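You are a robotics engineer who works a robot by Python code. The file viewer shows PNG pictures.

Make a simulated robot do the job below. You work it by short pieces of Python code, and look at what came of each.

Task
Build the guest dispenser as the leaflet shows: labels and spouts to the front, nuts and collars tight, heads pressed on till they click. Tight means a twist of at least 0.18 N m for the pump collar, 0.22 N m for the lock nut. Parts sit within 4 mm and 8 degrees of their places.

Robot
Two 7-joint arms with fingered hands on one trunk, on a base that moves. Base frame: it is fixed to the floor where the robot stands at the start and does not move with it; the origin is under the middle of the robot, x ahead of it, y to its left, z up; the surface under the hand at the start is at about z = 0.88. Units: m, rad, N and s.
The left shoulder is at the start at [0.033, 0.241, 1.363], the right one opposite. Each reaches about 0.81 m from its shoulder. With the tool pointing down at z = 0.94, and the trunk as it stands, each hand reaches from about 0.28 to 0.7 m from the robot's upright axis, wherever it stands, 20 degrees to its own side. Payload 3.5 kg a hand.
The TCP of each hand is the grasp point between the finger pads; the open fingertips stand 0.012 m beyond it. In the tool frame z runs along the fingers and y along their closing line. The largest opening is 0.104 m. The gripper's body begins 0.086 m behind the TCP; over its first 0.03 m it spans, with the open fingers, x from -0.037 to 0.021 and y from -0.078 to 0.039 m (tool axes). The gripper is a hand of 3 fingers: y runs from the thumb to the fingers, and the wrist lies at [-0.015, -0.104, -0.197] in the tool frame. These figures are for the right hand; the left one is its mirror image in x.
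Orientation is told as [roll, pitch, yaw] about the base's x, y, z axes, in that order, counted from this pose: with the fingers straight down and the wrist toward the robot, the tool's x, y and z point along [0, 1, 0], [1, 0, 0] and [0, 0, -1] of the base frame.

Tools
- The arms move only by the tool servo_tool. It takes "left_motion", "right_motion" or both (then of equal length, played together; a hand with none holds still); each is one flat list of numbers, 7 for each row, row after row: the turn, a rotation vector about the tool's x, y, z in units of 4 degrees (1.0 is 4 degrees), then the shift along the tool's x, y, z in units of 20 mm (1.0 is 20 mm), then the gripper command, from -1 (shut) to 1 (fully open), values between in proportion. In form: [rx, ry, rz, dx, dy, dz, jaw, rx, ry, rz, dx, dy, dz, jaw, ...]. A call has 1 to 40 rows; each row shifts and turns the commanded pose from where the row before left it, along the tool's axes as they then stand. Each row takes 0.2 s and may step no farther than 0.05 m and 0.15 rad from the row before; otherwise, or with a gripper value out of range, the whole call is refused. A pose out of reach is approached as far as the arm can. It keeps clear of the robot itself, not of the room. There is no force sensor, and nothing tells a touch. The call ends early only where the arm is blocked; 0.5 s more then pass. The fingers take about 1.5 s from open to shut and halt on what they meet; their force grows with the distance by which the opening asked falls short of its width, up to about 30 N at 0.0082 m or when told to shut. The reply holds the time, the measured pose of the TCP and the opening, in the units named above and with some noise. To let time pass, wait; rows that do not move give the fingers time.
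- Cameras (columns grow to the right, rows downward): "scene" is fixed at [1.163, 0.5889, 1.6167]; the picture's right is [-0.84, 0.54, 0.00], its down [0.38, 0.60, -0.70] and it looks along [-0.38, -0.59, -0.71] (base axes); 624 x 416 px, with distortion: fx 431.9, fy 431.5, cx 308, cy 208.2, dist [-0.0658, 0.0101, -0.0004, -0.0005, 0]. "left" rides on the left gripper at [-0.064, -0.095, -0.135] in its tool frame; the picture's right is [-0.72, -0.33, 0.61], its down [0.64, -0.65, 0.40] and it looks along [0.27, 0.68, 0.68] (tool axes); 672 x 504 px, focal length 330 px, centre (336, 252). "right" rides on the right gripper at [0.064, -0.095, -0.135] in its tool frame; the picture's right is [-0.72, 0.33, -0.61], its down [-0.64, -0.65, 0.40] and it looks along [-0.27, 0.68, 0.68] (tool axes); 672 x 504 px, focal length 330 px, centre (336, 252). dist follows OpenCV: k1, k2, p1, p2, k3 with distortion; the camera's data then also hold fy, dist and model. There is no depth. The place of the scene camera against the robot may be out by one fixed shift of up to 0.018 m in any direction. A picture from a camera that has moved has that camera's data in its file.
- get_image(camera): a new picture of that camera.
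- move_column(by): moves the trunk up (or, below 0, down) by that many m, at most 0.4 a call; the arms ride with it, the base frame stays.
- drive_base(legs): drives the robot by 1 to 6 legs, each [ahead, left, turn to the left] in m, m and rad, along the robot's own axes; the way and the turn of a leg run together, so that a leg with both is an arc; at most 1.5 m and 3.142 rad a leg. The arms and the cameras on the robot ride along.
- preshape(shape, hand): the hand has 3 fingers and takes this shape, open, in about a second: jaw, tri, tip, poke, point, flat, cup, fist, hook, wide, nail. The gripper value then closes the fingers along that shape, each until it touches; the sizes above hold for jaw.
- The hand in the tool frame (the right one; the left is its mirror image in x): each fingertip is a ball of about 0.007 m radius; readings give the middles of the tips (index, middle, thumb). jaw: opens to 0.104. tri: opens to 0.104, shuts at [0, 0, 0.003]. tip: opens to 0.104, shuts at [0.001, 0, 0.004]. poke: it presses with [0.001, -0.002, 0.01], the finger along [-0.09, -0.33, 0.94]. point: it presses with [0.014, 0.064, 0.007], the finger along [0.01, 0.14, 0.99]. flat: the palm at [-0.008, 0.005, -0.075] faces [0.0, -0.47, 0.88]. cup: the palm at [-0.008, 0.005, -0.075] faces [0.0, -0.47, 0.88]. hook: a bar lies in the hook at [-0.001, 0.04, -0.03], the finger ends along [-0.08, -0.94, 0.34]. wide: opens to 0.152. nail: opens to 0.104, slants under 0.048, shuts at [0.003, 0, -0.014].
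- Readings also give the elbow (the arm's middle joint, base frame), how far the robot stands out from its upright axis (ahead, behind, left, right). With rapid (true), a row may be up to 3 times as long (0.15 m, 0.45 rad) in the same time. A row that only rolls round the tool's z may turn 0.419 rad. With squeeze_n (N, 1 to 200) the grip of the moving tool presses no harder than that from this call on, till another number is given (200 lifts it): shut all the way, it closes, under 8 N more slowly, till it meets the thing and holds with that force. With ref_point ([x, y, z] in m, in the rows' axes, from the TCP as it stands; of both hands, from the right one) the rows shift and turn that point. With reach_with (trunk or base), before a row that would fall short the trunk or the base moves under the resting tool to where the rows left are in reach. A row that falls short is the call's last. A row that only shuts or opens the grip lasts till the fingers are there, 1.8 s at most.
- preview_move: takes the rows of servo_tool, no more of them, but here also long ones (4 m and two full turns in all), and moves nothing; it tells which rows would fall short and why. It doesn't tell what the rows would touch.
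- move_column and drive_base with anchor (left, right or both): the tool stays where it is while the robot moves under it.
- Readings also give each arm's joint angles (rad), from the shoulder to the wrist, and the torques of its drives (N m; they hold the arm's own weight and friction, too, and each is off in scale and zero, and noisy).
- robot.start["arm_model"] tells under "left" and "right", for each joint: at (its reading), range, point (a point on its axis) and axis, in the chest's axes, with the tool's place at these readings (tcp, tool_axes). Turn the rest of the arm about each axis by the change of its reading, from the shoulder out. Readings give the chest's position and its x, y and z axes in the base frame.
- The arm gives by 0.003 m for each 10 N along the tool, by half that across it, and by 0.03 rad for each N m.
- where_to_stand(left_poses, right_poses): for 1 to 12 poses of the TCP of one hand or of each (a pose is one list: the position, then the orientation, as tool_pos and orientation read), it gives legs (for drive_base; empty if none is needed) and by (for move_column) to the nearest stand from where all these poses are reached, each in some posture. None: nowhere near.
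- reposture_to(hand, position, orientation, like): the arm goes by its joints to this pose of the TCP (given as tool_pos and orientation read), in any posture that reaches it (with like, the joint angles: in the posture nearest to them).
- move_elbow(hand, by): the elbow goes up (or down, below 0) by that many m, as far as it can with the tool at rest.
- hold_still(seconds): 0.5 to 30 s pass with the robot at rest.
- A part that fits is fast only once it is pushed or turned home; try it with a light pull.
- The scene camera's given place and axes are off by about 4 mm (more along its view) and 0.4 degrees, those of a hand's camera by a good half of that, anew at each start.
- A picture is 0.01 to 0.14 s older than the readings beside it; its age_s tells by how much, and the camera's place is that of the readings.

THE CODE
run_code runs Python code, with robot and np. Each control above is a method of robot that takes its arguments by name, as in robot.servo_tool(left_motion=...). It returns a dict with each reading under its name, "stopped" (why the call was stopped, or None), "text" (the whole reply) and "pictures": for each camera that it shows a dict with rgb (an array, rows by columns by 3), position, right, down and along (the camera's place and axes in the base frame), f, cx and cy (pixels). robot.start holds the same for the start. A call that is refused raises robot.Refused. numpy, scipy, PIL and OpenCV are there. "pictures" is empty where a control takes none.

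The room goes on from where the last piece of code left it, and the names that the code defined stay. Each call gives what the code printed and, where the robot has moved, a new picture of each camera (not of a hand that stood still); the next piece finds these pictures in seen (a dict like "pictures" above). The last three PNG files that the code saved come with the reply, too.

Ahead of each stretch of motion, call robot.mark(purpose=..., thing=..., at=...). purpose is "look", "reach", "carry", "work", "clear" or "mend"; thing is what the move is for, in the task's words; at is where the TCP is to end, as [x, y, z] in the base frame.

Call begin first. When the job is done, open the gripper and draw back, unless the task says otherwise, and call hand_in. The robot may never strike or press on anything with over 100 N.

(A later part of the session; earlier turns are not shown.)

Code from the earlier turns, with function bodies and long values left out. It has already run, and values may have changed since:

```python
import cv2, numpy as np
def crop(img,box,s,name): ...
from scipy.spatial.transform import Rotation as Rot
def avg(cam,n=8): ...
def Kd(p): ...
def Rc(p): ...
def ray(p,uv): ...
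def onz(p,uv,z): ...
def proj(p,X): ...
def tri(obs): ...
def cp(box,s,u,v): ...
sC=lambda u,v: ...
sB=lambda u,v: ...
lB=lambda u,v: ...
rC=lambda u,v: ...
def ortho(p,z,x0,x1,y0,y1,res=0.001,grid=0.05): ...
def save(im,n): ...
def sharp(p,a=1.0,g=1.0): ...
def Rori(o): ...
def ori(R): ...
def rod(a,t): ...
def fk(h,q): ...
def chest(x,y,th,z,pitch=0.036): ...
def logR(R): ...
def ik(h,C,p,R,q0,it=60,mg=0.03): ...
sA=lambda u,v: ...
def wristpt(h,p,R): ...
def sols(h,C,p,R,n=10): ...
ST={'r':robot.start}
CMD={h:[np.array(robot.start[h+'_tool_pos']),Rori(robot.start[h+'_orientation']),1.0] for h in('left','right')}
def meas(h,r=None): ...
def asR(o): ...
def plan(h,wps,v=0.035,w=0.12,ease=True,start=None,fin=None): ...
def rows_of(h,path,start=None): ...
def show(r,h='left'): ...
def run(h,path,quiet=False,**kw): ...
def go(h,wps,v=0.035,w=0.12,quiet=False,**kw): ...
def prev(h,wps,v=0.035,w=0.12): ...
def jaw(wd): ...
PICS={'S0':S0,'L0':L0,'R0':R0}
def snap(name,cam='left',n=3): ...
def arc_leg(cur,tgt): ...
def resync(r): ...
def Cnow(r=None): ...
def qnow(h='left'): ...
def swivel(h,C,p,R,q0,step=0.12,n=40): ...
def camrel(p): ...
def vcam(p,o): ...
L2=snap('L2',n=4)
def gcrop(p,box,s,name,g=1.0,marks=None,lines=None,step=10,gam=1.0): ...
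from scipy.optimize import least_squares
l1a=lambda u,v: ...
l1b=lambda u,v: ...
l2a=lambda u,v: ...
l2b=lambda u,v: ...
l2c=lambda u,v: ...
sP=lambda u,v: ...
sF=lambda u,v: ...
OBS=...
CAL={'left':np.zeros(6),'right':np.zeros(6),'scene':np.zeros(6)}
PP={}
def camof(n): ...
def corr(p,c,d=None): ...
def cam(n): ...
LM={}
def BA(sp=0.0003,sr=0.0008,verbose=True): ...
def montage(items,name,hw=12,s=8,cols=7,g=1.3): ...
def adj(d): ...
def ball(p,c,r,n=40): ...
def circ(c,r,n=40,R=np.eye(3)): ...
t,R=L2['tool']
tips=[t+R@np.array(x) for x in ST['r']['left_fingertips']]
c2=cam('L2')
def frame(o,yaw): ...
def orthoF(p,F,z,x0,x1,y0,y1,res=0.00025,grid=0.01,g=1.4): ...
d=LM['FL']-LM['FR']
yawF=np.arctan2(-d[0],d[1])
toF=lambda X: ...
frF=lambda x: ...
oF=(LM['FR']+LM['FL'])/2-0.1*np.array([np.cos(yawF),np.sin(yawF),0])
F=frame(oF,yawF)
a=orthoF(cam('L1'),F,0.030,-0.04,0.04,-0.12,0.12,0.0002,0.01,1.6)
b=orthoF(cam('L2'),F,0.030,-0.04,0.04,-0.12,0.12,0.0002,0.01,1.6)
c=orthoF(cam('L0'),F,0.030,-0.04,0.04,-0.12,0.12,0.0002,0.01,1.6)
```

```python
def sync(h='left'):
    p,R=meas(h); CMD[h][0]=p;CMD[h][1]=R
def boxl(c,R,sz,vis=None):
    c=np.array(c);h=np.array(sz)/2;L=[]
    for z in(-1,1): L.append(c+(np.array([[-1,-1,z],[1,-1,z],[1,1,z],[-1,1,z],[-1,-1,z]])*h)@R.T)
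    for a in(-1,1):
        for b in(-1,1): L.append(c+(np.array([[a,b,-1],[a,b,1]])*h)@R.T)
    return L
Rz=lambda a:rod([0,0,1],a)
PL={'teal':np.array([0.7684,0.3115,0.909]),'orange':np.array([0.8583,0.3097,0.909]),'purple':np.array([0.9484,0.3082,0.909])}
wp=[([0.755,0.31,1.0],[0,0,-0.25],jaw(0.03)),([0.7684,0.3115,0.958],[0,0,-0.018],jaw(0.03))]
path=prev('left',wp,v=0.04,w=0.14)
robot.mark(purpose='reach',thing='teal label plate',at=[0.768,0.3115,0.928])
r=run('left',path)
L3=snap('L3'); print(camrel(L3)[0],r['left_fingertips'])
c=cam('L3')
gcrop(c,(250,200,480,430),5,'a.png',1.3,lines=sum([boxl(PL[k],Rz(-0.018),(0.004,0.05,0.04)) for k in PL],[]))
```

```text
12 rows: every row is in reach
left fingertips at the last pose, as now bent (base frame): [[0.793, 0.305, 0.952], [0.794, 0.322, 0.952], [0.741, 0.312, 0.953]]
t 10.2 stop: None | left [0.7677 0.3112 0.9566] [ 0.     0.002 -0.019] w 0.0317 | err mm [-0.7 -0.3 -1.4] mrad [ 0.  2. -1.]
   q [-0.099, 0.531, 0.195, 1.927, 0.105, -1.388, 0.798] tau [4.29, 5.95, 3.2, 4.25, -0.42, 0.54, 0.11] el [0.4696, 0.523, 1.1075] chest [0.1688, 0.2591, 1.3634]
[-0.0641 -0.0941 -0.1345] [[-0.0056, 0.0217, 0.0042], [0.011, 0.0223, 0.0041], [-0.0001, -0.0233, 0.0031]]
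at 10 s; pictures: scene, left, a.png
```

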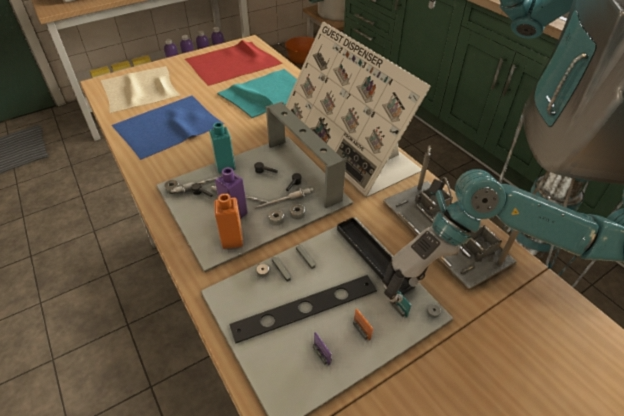

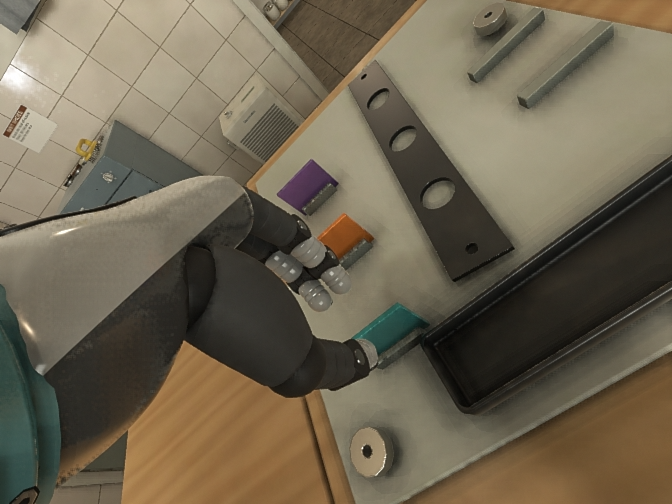

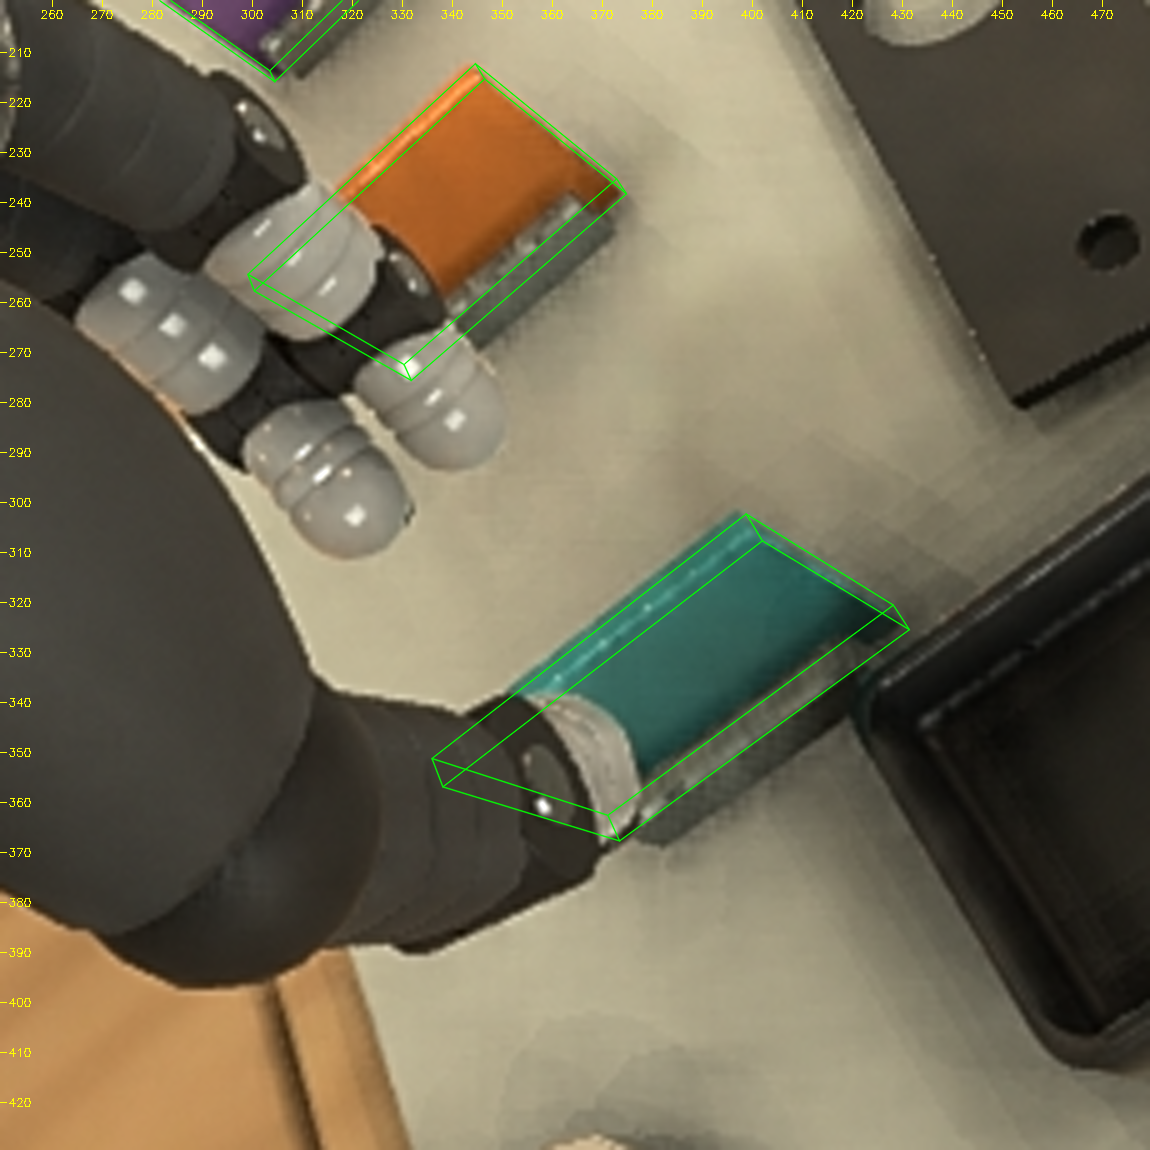

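```python
l3=lambda u,v:cp((250,200),5,u,v)
OBS['barh1']['L3']=l3(1108,241); OBS['nut2']['L3']=np.array([367.,451]); OBS['barh2']['L3']=np.array([363.5,76]); OBS['nut1']['L3']=np.array([488.5,14.5])
montage([(k,'L3',OBS[k]['L3'],LM[k]) for k in('barh1','nut2','barh2','nut1')],'a.png',cols=4,s=12)
rel=[camrel(PICS[n]) for n in('L0','L1','L2','L3')]
CT=np.mean([a for a,b in rel],0); CR=Rot.from_matrix([b for a,b in rel]).mean().as_matrix(); print(CT,[np.round(logR(CR.T@b)*1e3,1) for a,b in rel])
def toolc(p):
    M=Rot.from_matrix(Rc(p)).as_matrix(); R=M@CR.T; return p['position']-R@CT,R
print(toolc(L3)[0],ori(toolc(L3)[1]))
robot.mark(purpose='reach',thing='teal label plate',at=[0.7684,0.3115,0.928])
path=plan('left',[([0.7694,0.3118,0.9285],None,jaw(0.022))],v=0.015)
path.append((path[-1][0],path[-1][1],-1.0))
r=run('left',path,squeeze_n=15)
L4=snap('L4'); print(camrel(L4)[0],r['left_fingertips'],toolc(L4)[0],ori(toolc(L4)[1]))
c=cam('L4')
gcrop(c,(280,230,450,400),7,'b.png',1.3,lines=sum([boxl(PL[k],Rz(-0.018),(0.004,0.05,0.04)) for k in ['teal']],[]))
```

```text
[-0.0642 -0.0942 -0.1348] [array([ 1.1,  0.7, -0.4]), array([-0.1,  0.9,  0.9]), array([-0.6, -1.1, -0. ]), array([-0.4, -0.4, -0.5])]
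[0.7678 0.3114 0.9563] [ 0.0001  0.0019 -0.0183]
t 12.6 stop: None | left [0.7694 0.3109 0.9268] [ 0.003  0.002 -0.02 ] w 0.0017 | err mm [ 0.  -0.9 -1.7] mrad [ 3.  2. -2.]
   q [-0.105, 0.504, 0.173, 1.843, 0.07, -1.292, 0.805] tau [4.69, 5.79, 3.12, 4.11, -0.3, 0.52, 0.08] el [0.4577, 0.5166, 1.1002] chest [0.1689, 0.259, 1.3634]
[-0.0631 -0.0935 -0.1358] [[-0.0073, 0.0044, 0.0045], [0.0114, 0.0061, 0.0025], [0.0006, -0.01, 0.0017]] [0.7701 0.312  0.9278] [ 0.0021  0.0017 -0.0196]
at 13 s; pictures: scene, left, a.png, b.png
```

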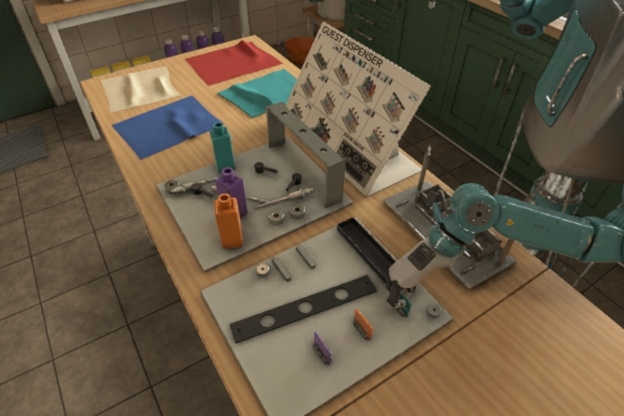

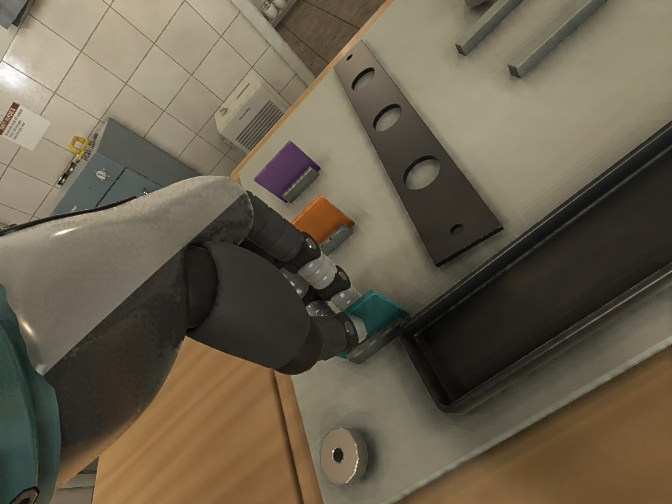

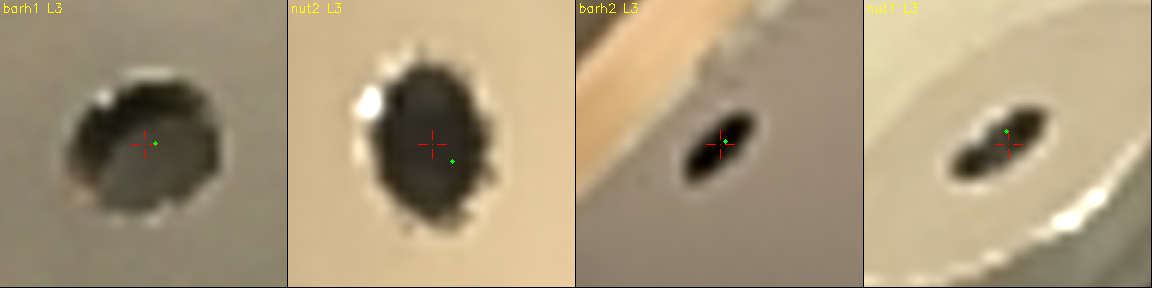

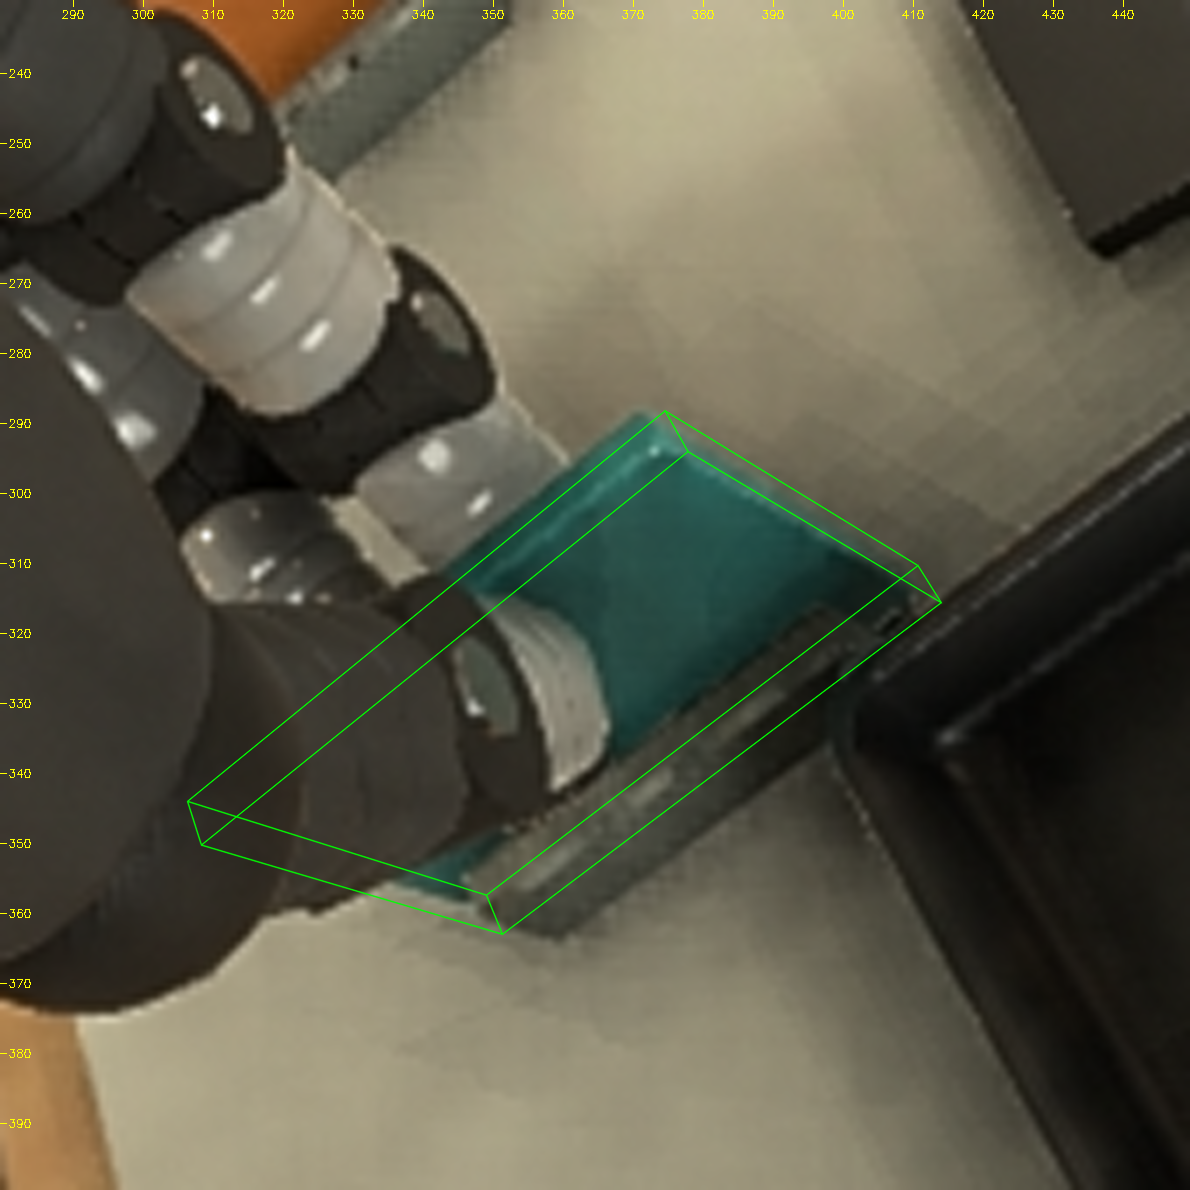

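```python
def seg_d(P,a,b):
    t=np.clip((P-a)@(b-a)/max(1e-9,(b-a)@(b-a)),0,1); return np.linalg.norm(P-a-np.outer(t,b-a),axis=1)
def grid_pts(a,b,c,n=12,m=12): return np.array([np.array(a)+(np.array(b)-a)*i+(np.array(c)-a)*j for i in np.linspace(0,1,n) for j in np.linspace(0,1,m)])
def vline(xy,z0,z1,n=12): return np.array([[xy[0],xy[1],z] for z in np.linspace(z0,z1,n)])
OB={'postR':(vline(frF([0,-.135,0]),.89,1.025,28),.007),'postL':(vline(frF([0,.135,0]),.89,1.025,28),.007),
'leaflet':(grid_pts(np.array([.476,.024,1.143]),[.468,-.41,1.143],[.627,.021,.885],30,24),.003),
'beam':(grid_pts(np.array([.684,.008,1.014]),[.679,-.278,1.014],[.731,.007,1.014],40,7),.004),
'legL':(grid_pts(np.array([.684,.003,1.014]),[.684,.003,.89],[.731,.003,1.014],16,7),.005),
'legR':(grid_pts(np.array([.679,-.274,1.014]),[.679,-.274,.89],[.726,-.274,1.014],16,7),.005),
'bT':(vline(LM['tealtop'],.89,1.0),.03),'bP':(vline(LM['purtop'],.89,1.0),.03),'bO':(vline(LM['ortop'],.89,1.0),.03)}
def hand_caps(p,R,wd=0.04):
    T=lambda *v:p+R@np.array(v); e=wd/2+.007
    return [('cam',T(-.064,-.095,-.14),T(-.045,-.10,-.175),.022),
     ('body',T(.006,-.055,-.105),T(.012,-.10,-.19),.030),('palm',T(.008,.012,-.105),T(.008,-.05,-.115),.029),
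     ('idx',T(-.008,.025,-.09),T(-.006,e+.012,-.035),.012),('mid',T(.015,.025,-.09),T(.012,e+.012,-.035),.012),
     ('th',T(-.003,-.05,-.09),T(0,-e-.01,-.035),.017)]
def arm_caps(C,q,h='left'):
    t,R,P,A=fk(h,q); W=lambda x:C[0]+C[1]@x
    return [('upper',W(P[1]),W(P[3]),.062),('fore',W(P[3]),W(P[5]),.058),('wrist',W(P[5]),W(P[6]),.045)]
def clear(caps,skip=()):
    out=[]
    for n,a,b,r in caps:
        for k,(P,ro) in OB.items():
            if k in skip: continue
            out.append((round(float(seg_d(P,a,b).min()-r-ro),3),n,k))
    return sorted(out)
def check(path,skip=(),C=None,q=None,top=4):
    C=C or Cnow(); q=qnow() if q is None else q; worst={}
    for i,(p,R,j) in enumerate(path):
        q,ok=ik('left',C,p,R,q)
        if not ok: print('  ik fail row',i+1,np.round(q,2))
        for d,n,k in clear(hand_caps(p,R,max(0,(j+1)*.052))+arm_caps(C,q),skip)[:8]:
            if (n,k) not in worst or d<worst[(n,k)][0]: worst[(n,k)]=(d,i+1)
    print('  clearance',sorted([(v,k) for k,v in worst.items()])[:top],'q end',np.round(q,2)); return q
SL={'teal':-0.078,'purple':0.0,'orange':0.078}
s=frF([0.031,SL['teal'],0]); p0=CMD['left'][0]
wp=[(p0+[0,0,0.03],None),([0.72,0.28,0.99],[0,0,-0.03]),([s[0]+0.03,s[1]+0.015,0.99],[0,0,yawF]),([s[0]+0.002,s[1],0.972],[0,0,yawF])]
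path=plan('left',[wp[0]],v=0.012,ease=False)
path+=plan('left',wp[1:],v=0.04,start=path[-1])
check(path); print(robot.preview_move(left_motion=rows_of('left',path))['text'])
robot.mark(purpose='carry',thing='teal label plate',at=[s[0],s[1],0.93])
r=run('left',path)
L5=snap('L5'); S5=snap('S5','scene',6); print(camrel(L5)[0],r['left_fingertips'],toolc(L5)[0],ori(toolc(L5)[1]))
print(clear(arm_caps(Cnow(),qnow()))[:3])
def fixl(ks=(-0.078,0,0.078)):
    L=[]
    for y in ks:
        for hh in(.0235,.027): L.append((frF(np.array([[-hh,y-hh,.03],[hh,y-hh,.03],[hh,y+hh,.03],[-hh,y+hh,.03],[-hh,y-hh,.03]])),(0,255,255)))
        for sg in(-1,1): L.append((frF(np.array([[.027,y+sg*.026,.022],[.033,y+sg*.026,.022],[.033,y+sg*.021,.022],[.036,y+sg*.021,.022],[.036,y+sg*.029,.022],[.027,y+sg*.029,.022]])),(255,0,255)))
    return L
t4,R4=toolc(L4); inh=(R4.T@(PL['teal']+[0.0005,0.001,0]-t4),R4.T@Rz(-0.018)); print(inh)
t,R=toolc(L5)
gcrop(cam('L5'),(290,260,490,440),6,'a.png',1.5,lines=boxl(t+R@inh[0],R@inh[1],(0.004,0.05,0.04))+fixl())
gcrop(cam('S5'),(395,140,475,220),12,'b.png',1.5,lines=boxl(t+R@inh[0],R@inh[1],(0.004,0.05,0.04))+fixl())
```

```text
clearance [((0.032, 12), ('th', 'postR')), ((0.042, 8), ('fore', 'postL')), ((0.045, 11), ('cam', 'leaflet')), ((0.048, 12), ('body', 'postR'))] q end [ 0.01  0.13 -0.53  2.16 -0.54 -1.83  1.09]
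every row is in reach
left fingertips at the last pose, as now bent (base frame): [[0.539, 0.128, 0.966], [0.542, 0.146, 0.967], [0.526, 0.136, 0.968]]
t 15.5 stop: None | left [0.5349 0.136  0.9713] [ 0.006  0.004 -0.071] w 0.0017 | err mm [-1.2  0.1 -0.7] mrad [6. 4. 2.]
   q [0.014, 0.122, -0.531, 2.15, -0.543, -1.833, 1.082] tau [5.02, -2.01, 0.82, 4.13, -0.4, 0.57, 0.06] el [0.3846, 0.4125, 1.0624] chest [0.169, 0.2595, 1.3643]
[-0.0633 -0.0948 -0.1349] [[-0.0054, 0.0036, 0.0038], [0.0114, 0.0061, 0.0025], [0.0006, -0.01, 0.0017]] [0.5347 0.1369 0.9717] [ 0.0058  0.001  -0.0704]
[(0.071, 'fore', 'postL'), (0.077, 'wrist', 'postR'), (0.081, 'fore', 'leaflet')]
(array([ 0.0005, -0.0012,  0.0188]), array([[ 0.0016,  1.    ,  0.0021],
       [ 1.    , -0.0016, -0.0017],
       [-0.0017,  0.0021, -1.    ]]))
at 15 s; pictures: scene, left, a.png, b.png
```

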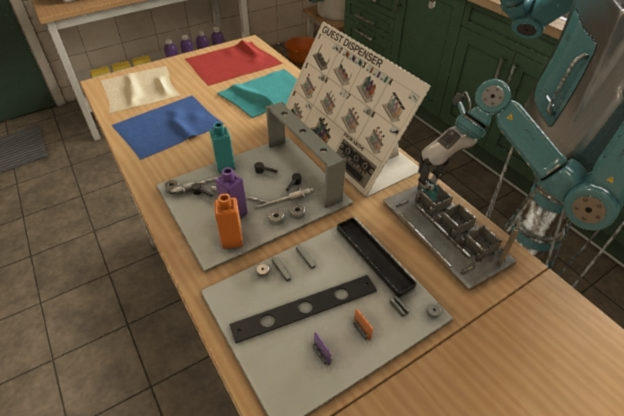

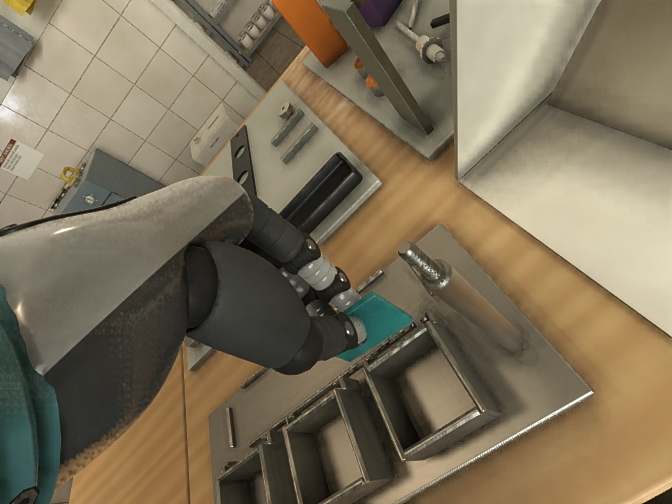

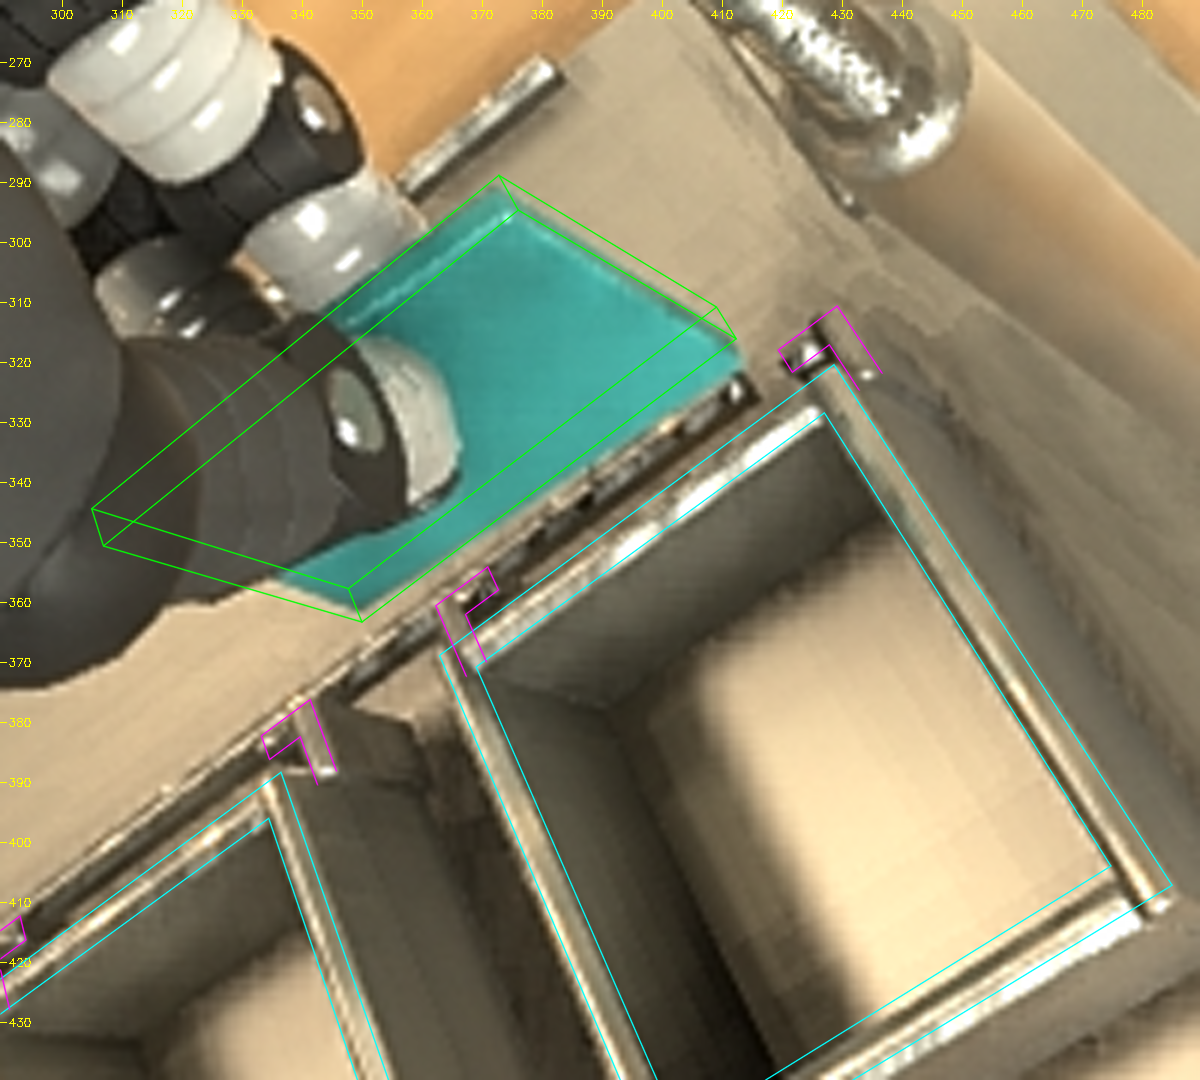

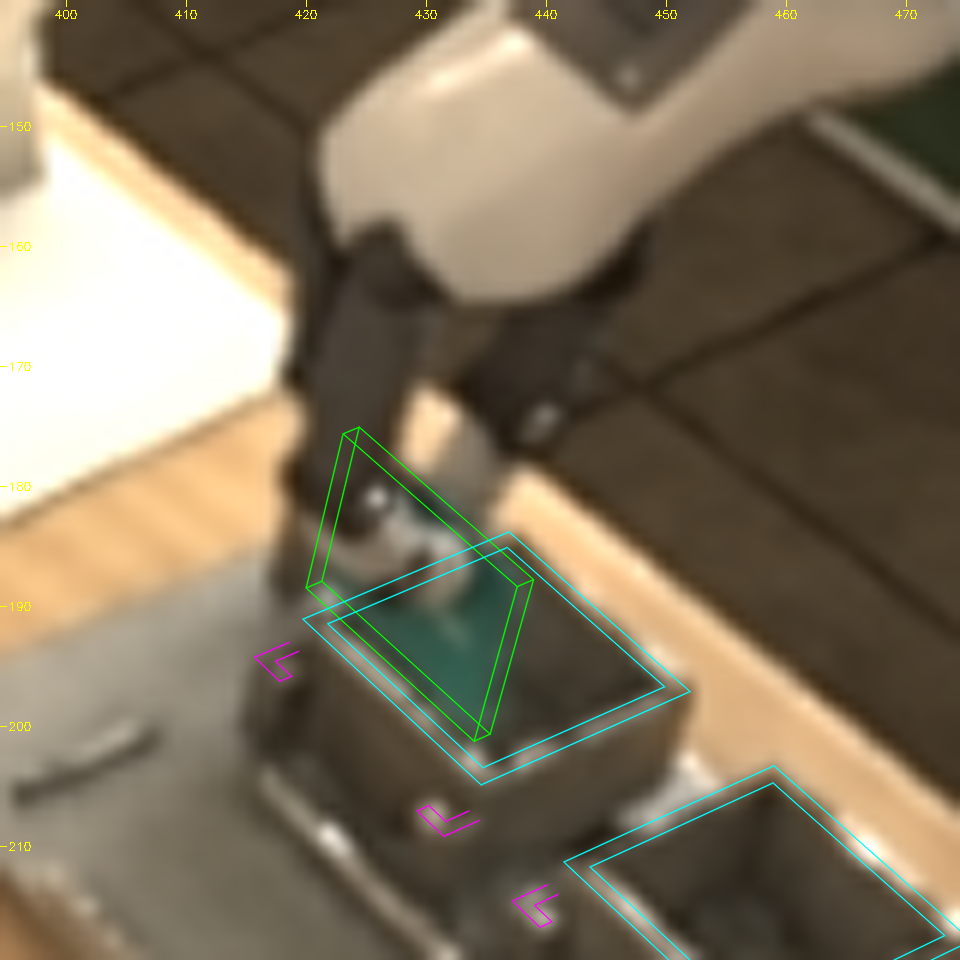

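```python
adj({('barh2','L3'):(-.1,.3),('nut1','L3'):(-.8,0),('nut2','L3'):(0,.1)})
OBS['barh1']['L4']=np.array([456.5,229.5]); OBS['nut2']['L4']=np.array([337.5,455.]); OBS['barh2']['L4']=np.array([349.5,57.])
OBS['FR']['L5']=np.array([441.,223]); OBS['BR']['L5']=np.array([592.,393]); OBS['studR']['L5']=np.array([405.,247]); OBS['nut1']['L5']=np.array([284.5,106.5]); OBS['FL']['L5']=np.array([209.,415])
montage([(k,n,OBS[k][n],LM[k]) for k,n in(('barh1','L4'),('nut2','L4'),('barh2','L4'),('FR','L5'),('BR','L5'),('studR','L5'),('nut1','L5'),('FL','L5'))],'a.png',cols=4,s=12)
gcrop(cam('L5'),(310,280,430,375),10,'b.png',1.3)
```

```text
at 15 s; pictures: a.png, b.png
```

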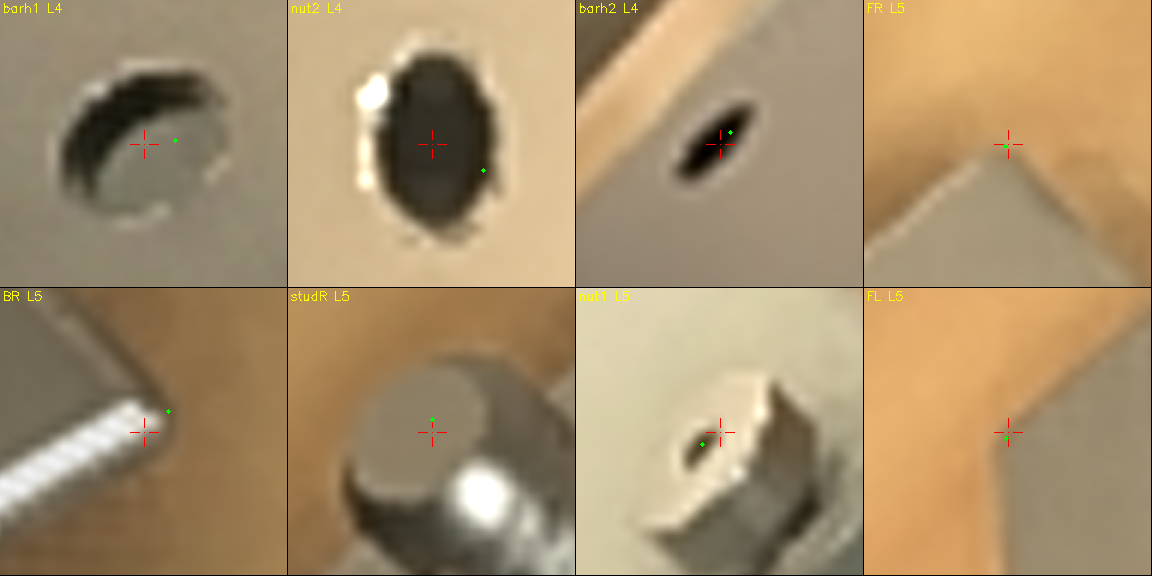

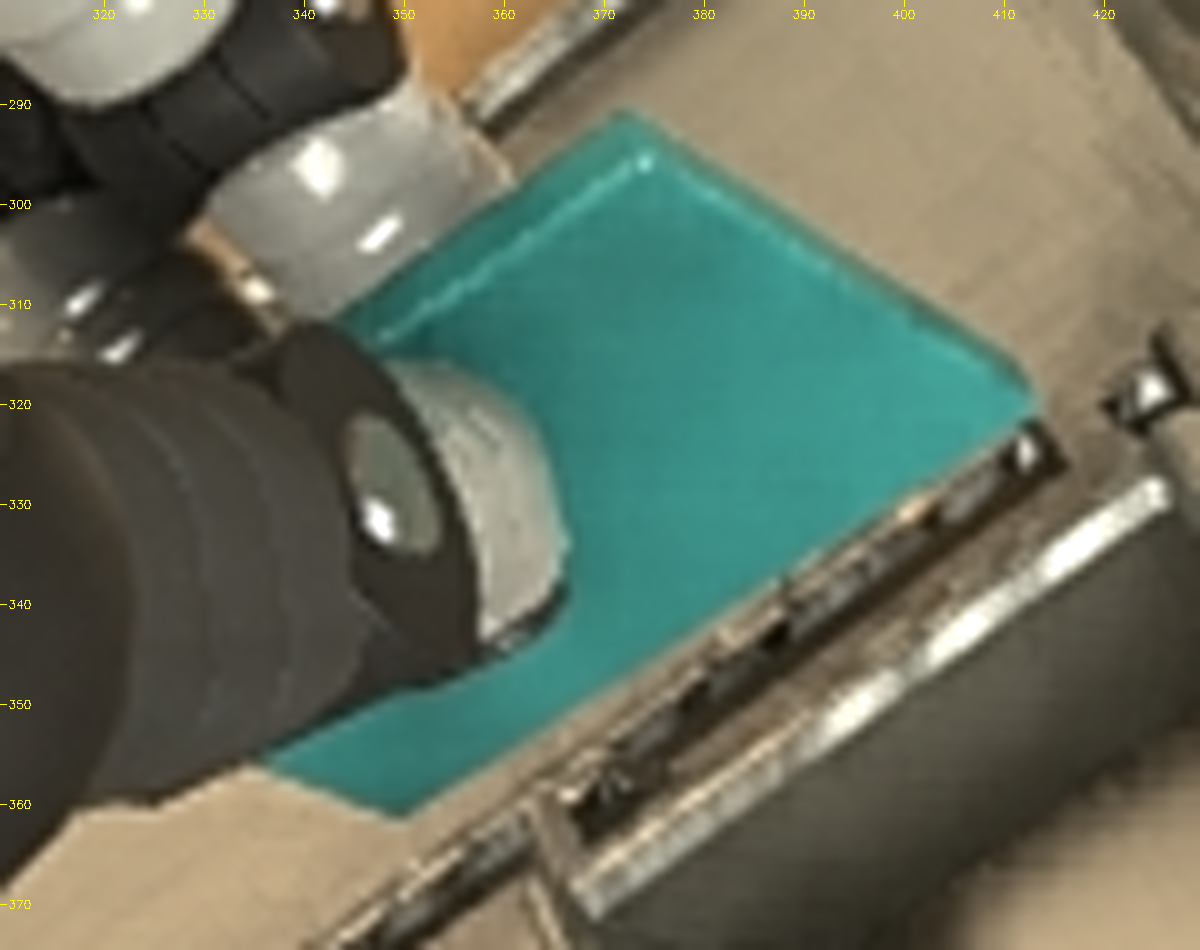

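```python
from scipy.ndimage import map_coordinates
adj({('barh1','L4'):(0,-.1),('nut2','L4'):(.2,-.4),('barh2','L4'):(-.3,0),('FR','L5'):(0,-.3),('studR','L5'):(-.9,0),('nut1','L5'):(-1.6,1.3),('FL','L5'):(-1.1,.6),('BR','L5'):(1,-1)})
def img(n): 
    p=PICS[n]; return (p['f32'] if 'f32' in p else p['rgb']).astype(np.float32)
FEAT={'steel':lambda I:(I[...,2]-I[...,0]),'teal':lambda I:I[...,1]-I[...,0],'orange':lambda I:I[...,0]-I[...,1],'purple':lambda I:I[...,2]-I[...,1],
      'dark':lambda I:-I.mean(-1),'light':lambda I:I.mean(-1),'grey':lambda I:300*(I[...,2]-I[...,0])/(I.sum(-1)+20)}
def box_sil(cpos,c,R,sz,r=0.001,ds=0.004,trim=0.003):
    """silhouette samples in the box's own frame: points, tangents, outward normals"""
    h=np.array(sz)/2-r; e=R.T@(cpos-c); P=[];T=[];N=[]
    for ax in range(3):
        a,b=[i for i in range(3) if i!=ax]
        for sa in(-1,1):
            for sb in(-1,1):
                if (sa*e[a]>h[a]+r)==(sb*e[b]>h[b]+r): continue
                L=h[ax]+r-trim
                if L<=0: continue
                for t in np.linspace(-L,L,max(2,int(2*L/ds))):
                    x=np.zeros(3);x[ax]=t;x[a]=sa*h[a];x[b]=sb*h[b];d=np.eye(3)[ax]
                    n=np.cross(x-e,d);n/=np.linalg.norm(n)
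                    if n[a]*sa+n[b]*sb<0:n=-n
                    P.append(x+r*n);T.append(d);N.append(n)
    return np.array(P),np.array(T),np.array(N)
def normals2d(p,X,T,N):
    u=proj(p,X);t=proj(p,X+1e-4*T)-u;t/=np.linalg.norm(t,axis=1)[:,None];n=np.c_[t[:,1],-t[:,0]]
    n*=np.sign(((proj(p,X+1e-4*N)-u)*n).sum(1))[:,None]; return u,t,n
def find_edges(G,u,t,n,w=4,thr=4):
    s=np.arange(-w-1,w+1.01,0.25); prof=0
    for k in(-1,0,1):
        q=u[:,None]+s[None,:,None]*n[:,None]+k*t[:,None]; prof=prof+map_coordinates(G,[q[...,1],q[...,0]],order=1,mode='nearest')/3
    d=(prof[:,:-6]-prof[:,6:]); sc=s[3:-3]; i=d.argmax(1); off=[]
    for a,j in zip(d,i):
        lo,hi=max(0,j-4),min(len(a),j+5); ww=np.clip(a[lo:hi]-0.5*a[j],0,None); off.append((ww*sc[lo:hi]).sum()/max(1e-9,ww.sum()))
    off=np.array(off); ok=(d.max(1)>thr)&(i>0)&(i<d.shape[1]-1)&(u[:,0]>3)&(u[:,0]<G.shape[1]-4)&(u[:,1]>3)&(u[:,1]<G.shape[0]-4)
    return u+off[:,None]*n,ok,off
HANDMASK=np.zeros((504,672),np.uint8)
cv2.fillPoly(HANDMASK,[np.array([[0,220],[200,168],[250,175],[330,240],[358,280],[372,335],[385,375],[340,402],[280,408],[185,350],[70,485],[60,504],[0,504]])],1)
def unmasked(u,M=HANDMASK):
    return M[np.clip(u[:,1].astype(int),0,503),np.clip(u[:,0].astype(int),0,671)]==0
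FD=dict(x0=-0.04,x1=0.10,hy=0.149,th=0.008)
def base_box(fd=FD): return np.array([(fd['x0']+fd['x1'])/2,0,-fd['th']/2]),np.array([fd['x1']-fd['x0'],2*fd['hy'],fd['th']])
def base_edges(n,p=None,w=4):
    p=p or cam(n); c,sz=base_box(); P,T,N=box_sil(p['position'],frF(c),F[1],sz,0.001,0.005,0.004)
    X=frF(P+c); fr=((X-p['position'])@p['along'])>0.05; P,T,N,X=P[fr],T[fr],N[fr],X[fr]
    u,t,nn=normals2d(p,X,T@F[1].T,N@F[1].T); q,ok,off=find_edges(FEAT['grey'](img(n)),u,t,nn,w,10)
    if n[0]=='L': ok&=unmasked(u)
    return P[ok]+c,q[ok],nn[ok],off[ok]
BA(0.0005,0.001,verbose=False)
for n in PP: print(n,np.round(PP[n]*1e3,1))
for k in('FR','FL','BR','studR'): print(k,toF(LM[k]))
for n in('L0','L1','L2','L5','R0','S0'):
    P,q,nn,off=base_edges(n); out=n
    for lab,m in(('front',P[:,0]>0.0985),('back',P[:,0]<-0.0385),('right',P[:,1]<-0.1475),('left',P[:,1]>0.1475)):
        if m.sum()>2: out+=' | %s n%d %s med %.2f mad %.2f'%(lab,m.sum(),'top' if P[m,2].mean()>-0.004 else 'bot',np.median(off[m]),np.median(abs(off[m]-np.median(off[m]))))
    print(out)
P,q,nn,off=base_edges('L5'); gcrop(cam('L5'),(190,200,620,504),3,'a.png',1.3,marks=q)
```

```text
left [ 3.8 -0.6 -2.6 -1.7  1.  -0.8] sd [1.1 0.8 1.1 1.3 1.4 1.5]
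right [ 0.5  1.3  0.2 -7.1 -0.2  2.6] sd [1.2 1.1 1.1 1.9 1.8 1.6]
scene [  3.6   4.3 -10.8   4.3   4.3   8. ] sd [3.9 3.1 2.  3.1 3.9 2.2]
cost 24.49608746215486
L0 [-0.3  0.1  0.2  0.  -0.5 -0.1]
L1 [ 0.  -0.3  0.   0.2  0.1  0.9]
L2 [ 0.   0.3 -0.3 -0.3  0.2 -0.3]
R0 [ 0.   0.3  0.1 -1.   0.2 -0. ]
R1 [-0.  -0.2 -0.1  0.6 -0.2  0.2]
L3 [-0.3  0.   0.  -0.  -0.1  0.2]
L4 [ 0.6  0.2 -0.4  0.   0.3 -0.5]
L5 [ 0.1 -0.3  0.4 -0.1  0.  -0.2]
FR [ 0.0999 -0.1486 -0.001 ]
FL [ 0.0998  0.15   -0.0011]
BR [-0.0401 -0.1484 -0.0016]
studR [-0.0009 -0.1343  0.1348]
L0 | front n46 top med 2.07 mad 0.24 | back n52 bot med -0.45 mad 0.28 | right n18 top med 0.86 mad 0.17
L1 | front n34 top med 1.08 mad 0.17 | back n15 top med 1.79 mad 0.08 | right n23 top med -0.38 mad 0.12
L2 | front n57 top med 0.12 mad 0.87 | back n30 top med 1.30 mad 0.22 | right n24 top med -1.83 mad 0.12 | left n3 bot med 3.87 mad 0.09
L5 | front n26 top med 0.72 mad 0.93 | back n24 bot med 0.30 mad 0.42 | right n26 top med -0.16 mad 0.19 | left n14 top med -0.05 mad 0.18
R0 | front n33 top med 1.86 mad 0.67 | right n26 bot med 0.05 mad 0.39
S0 | front n57 bot med -2.56 mad 0.66 | back n22 top med 0.70 mad 0.11 | right n23 top med -0.46 mad 0.21 | left n26 bot med 0.04 mad 0.09
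at 15 s; pictures: a.png
```

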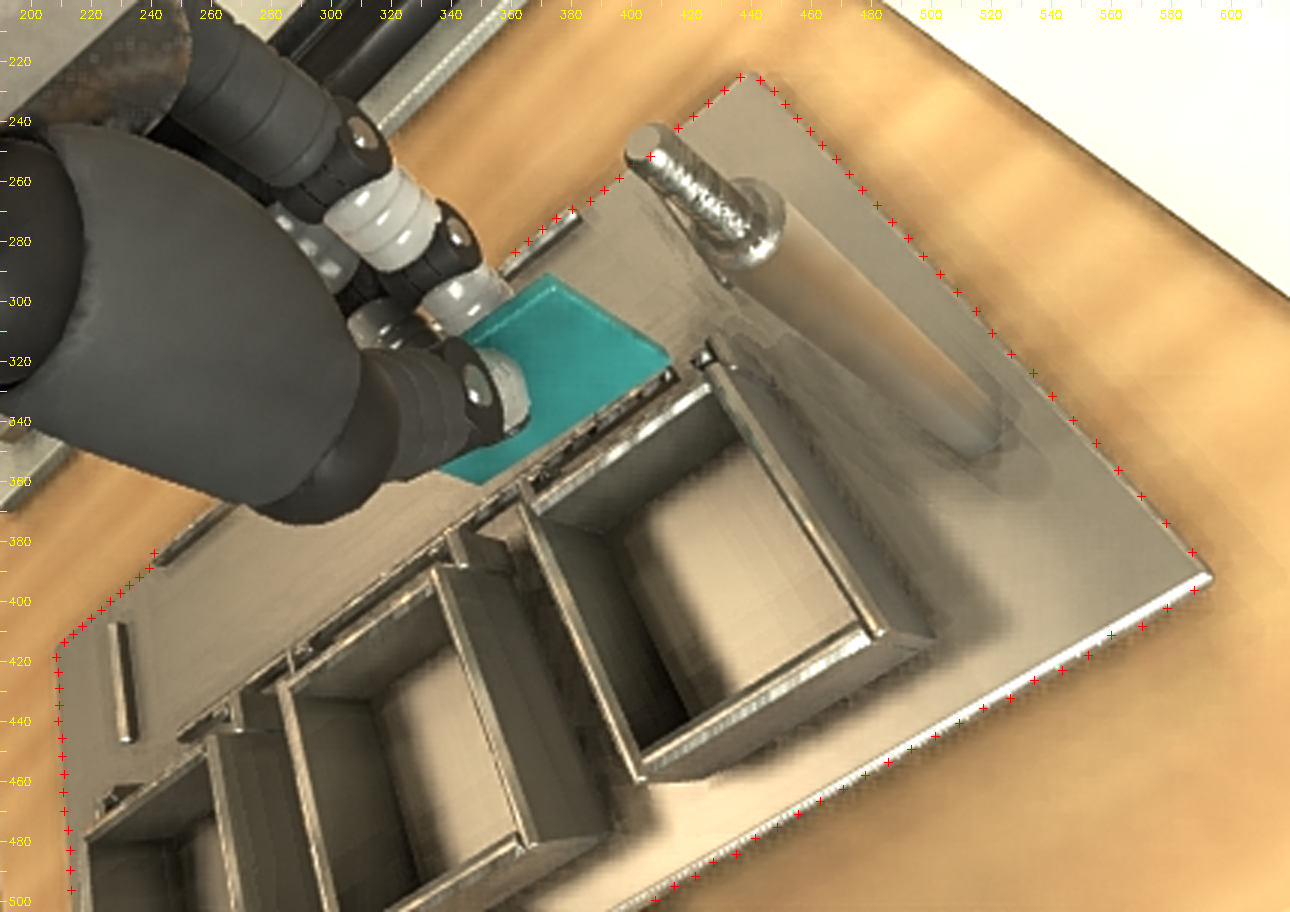

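```python
def updF():
    global F,yawF
    loc=np.array([[.1,-.149,0],[.1,.149,0],[-.04,-.149,0],[0,-.135,.136]]); W=np.array([LM[k] for k in('FR','FL','BR','studR')])
    s=least_squares(lambda x:(loc@Rz(x[3]).T+x[:3]-W).ravel(),np.r_[F[0],yawF]); yawF=s.x[3];F=frame(s.x[:3],yawF); print('F',s.x,np.round(s.fun*1e3,1))
updF()
def fit_box(views,c0,R0_,sz,feat,r=0.0007,sp=(.003,.003,.003),sr=(.1,.1,.1),w=(6,3,2),thr=8,extra=None,ds=0.002,fitsz=None):
    """views: list of (name,cam,mask). returns c,R"""
    x=np.zeros(9); c0=np.array(c0); sz=np.array(sz,float); fs=np.array(fitsz if fitsz is not None else [1e-6]*3)
    un=lambda x:(c0+R0_@x[:3],R0_@Rot.from_rotvec(x[3:6]).as_matrix())
    for ww in w:
        c,R=un(x); D=[]; s0=sz+x[6:]
        for n,p,M in views:
            P,T,N=box_sil(p['position'],c,R,s0,r,ds,0.002); u,t,nn=normals2d(p,c+P@R.T,T@R.T,N@R.T)
            q,ok,off=find_edges(FEAT[feat](img(n)),u,t,nn,ww if n[0]!='S' else min(ww,2),thr)
            if M is not None: ok&=M(q)
            D.append((p,P[ok],q[ok],nn[ok]))
        def f(x):
            c,R=un(x); res=[((proj(p,c+(P*(sz+x[6:])/s0)@R.T)-q)*nn).sum(1)/0.5 for p,P,q,nn in D if len(P)]
            return np.concatenate(res+[x[:3]/sp,x[3:6]/sr,x[6:]/fs]+([extra(c,R)] if extra else []))
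        s=least_squares(f,x,loss='cauchy',f_scale=1.5,x_scale=[.001]*3+[.02]*3+[.001]*3); x=s.x
    c,R=un(x); sd=np.sqrt(np.diag(np.linalg.pinv(s.jac.T@s.jac)))
    print('fit n',[len(d[1]) for d in D],'mad',round(float(np.median(abs(s.fun))*0.5),2),'dx mm',np.round(x[:3]*1e3,1),'drot deg',np.round(np.degrees(x[3:6]),1),'sd',np.round(sd[:3]*1e3,1),np.round(np.degrees(sd[3:6]),1),'size',np.round((sz+x[6:])*1e3,1))
    return c,R,[d[2] for d in D]
def polymask(pts):
    M=np.zeros((504,672),np.uint8); 
    for p in pts: cv2.fillPoly(M,[np.array(p,np.int32)],1)
    return lambda q:unmasked(q,M)
THUMB=polymask([[[280,300],[340,307],[355,312],[368,320],[372,340],[360,350],[340,356],[300,370],[280,370]]])
def toolp(p):
    """tool pose that goes with a (corrected) picture"""
    M=Rot.from_matrix(Rc(p)).as_matrix(); c=CAL['left']; R=M@Rot.from_rotvec(-c[3:]).as_matrix()@CR.T
    return p['position']-R@CR@c[:3]-R@CT,R
c5=cam('L5'); t,R=toolp(c5); print(t,meas('left')[0],CMD['left'][0])
tips=np.array(ST['r']['left_fingertips'])
def ex(c,Rb):
    T=(t+tips@R.T-c)@Rb; return np.array([(T[0,0]-T[1,0])/0.0005,(T[0,0]+T[1,0]+2*T[2,0])/4/0.002])
cb,Rb,qs=fit_box([('L5',c5,THUMB)],t+R@(inh[0]+[0,-0.001,0]),R@inh[1]@Rz(-0.12),(0.004,0.05,0.04),'teal',extra=ex,sp=(.002,.002,.001))
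print('plate in F',toF(cb),np.degrees(logR(F[1].T@Rb)),'in tool',R.T@(cb-t),(t+tips@R.T-cb)@Rb)
gcrop(c5,(290,260,490,440),6,'a.png',1.5,lines=boxl(cb,Rb,(0.004,0.05,0.04))+fixl(),marks=qs[0])
gcrop(cam('L2'),(470,60,672,340),4,'b.png',1.5,lines=fixl())
gcrop(cam('L1'),(530,365,672,504),7,'c.png',1.5,lines=fixl())
```

```text
F [ 0.5086  0.2167  0.8878 -0.0729] [-0.2  0.3 -0.2 -0.1 -0.4 -0.2 -0.2  0.1  0.4  0.5 -0.  -0. ]
[0.5351 0.1367 0.9714] [0.5349 0.136  0.9713] [0.5361 0.1359 0.972 ]
fit n [51] mad 0.15 dx mm [ 0.9  1.3 -1.8] drot deg [-1.   4.6  1.7] sd [0.6 0.5 1.1] [0.3 0.4 0.3] size [ 4. 50. 40.]
plate in F [ 0.031  -0.076   0.0631] [-0.5644  4.5768 -4.8766] in tool [ 0.0017 -0.0012  0.0205] [[ 0.0041 -0.0069  0.017 ]
 [ 0.005   0.01    0.0187]
 [-0.0101 -0.0022  0.0181]]
at 15 s; pictures: a.png, b.png, c.png
```

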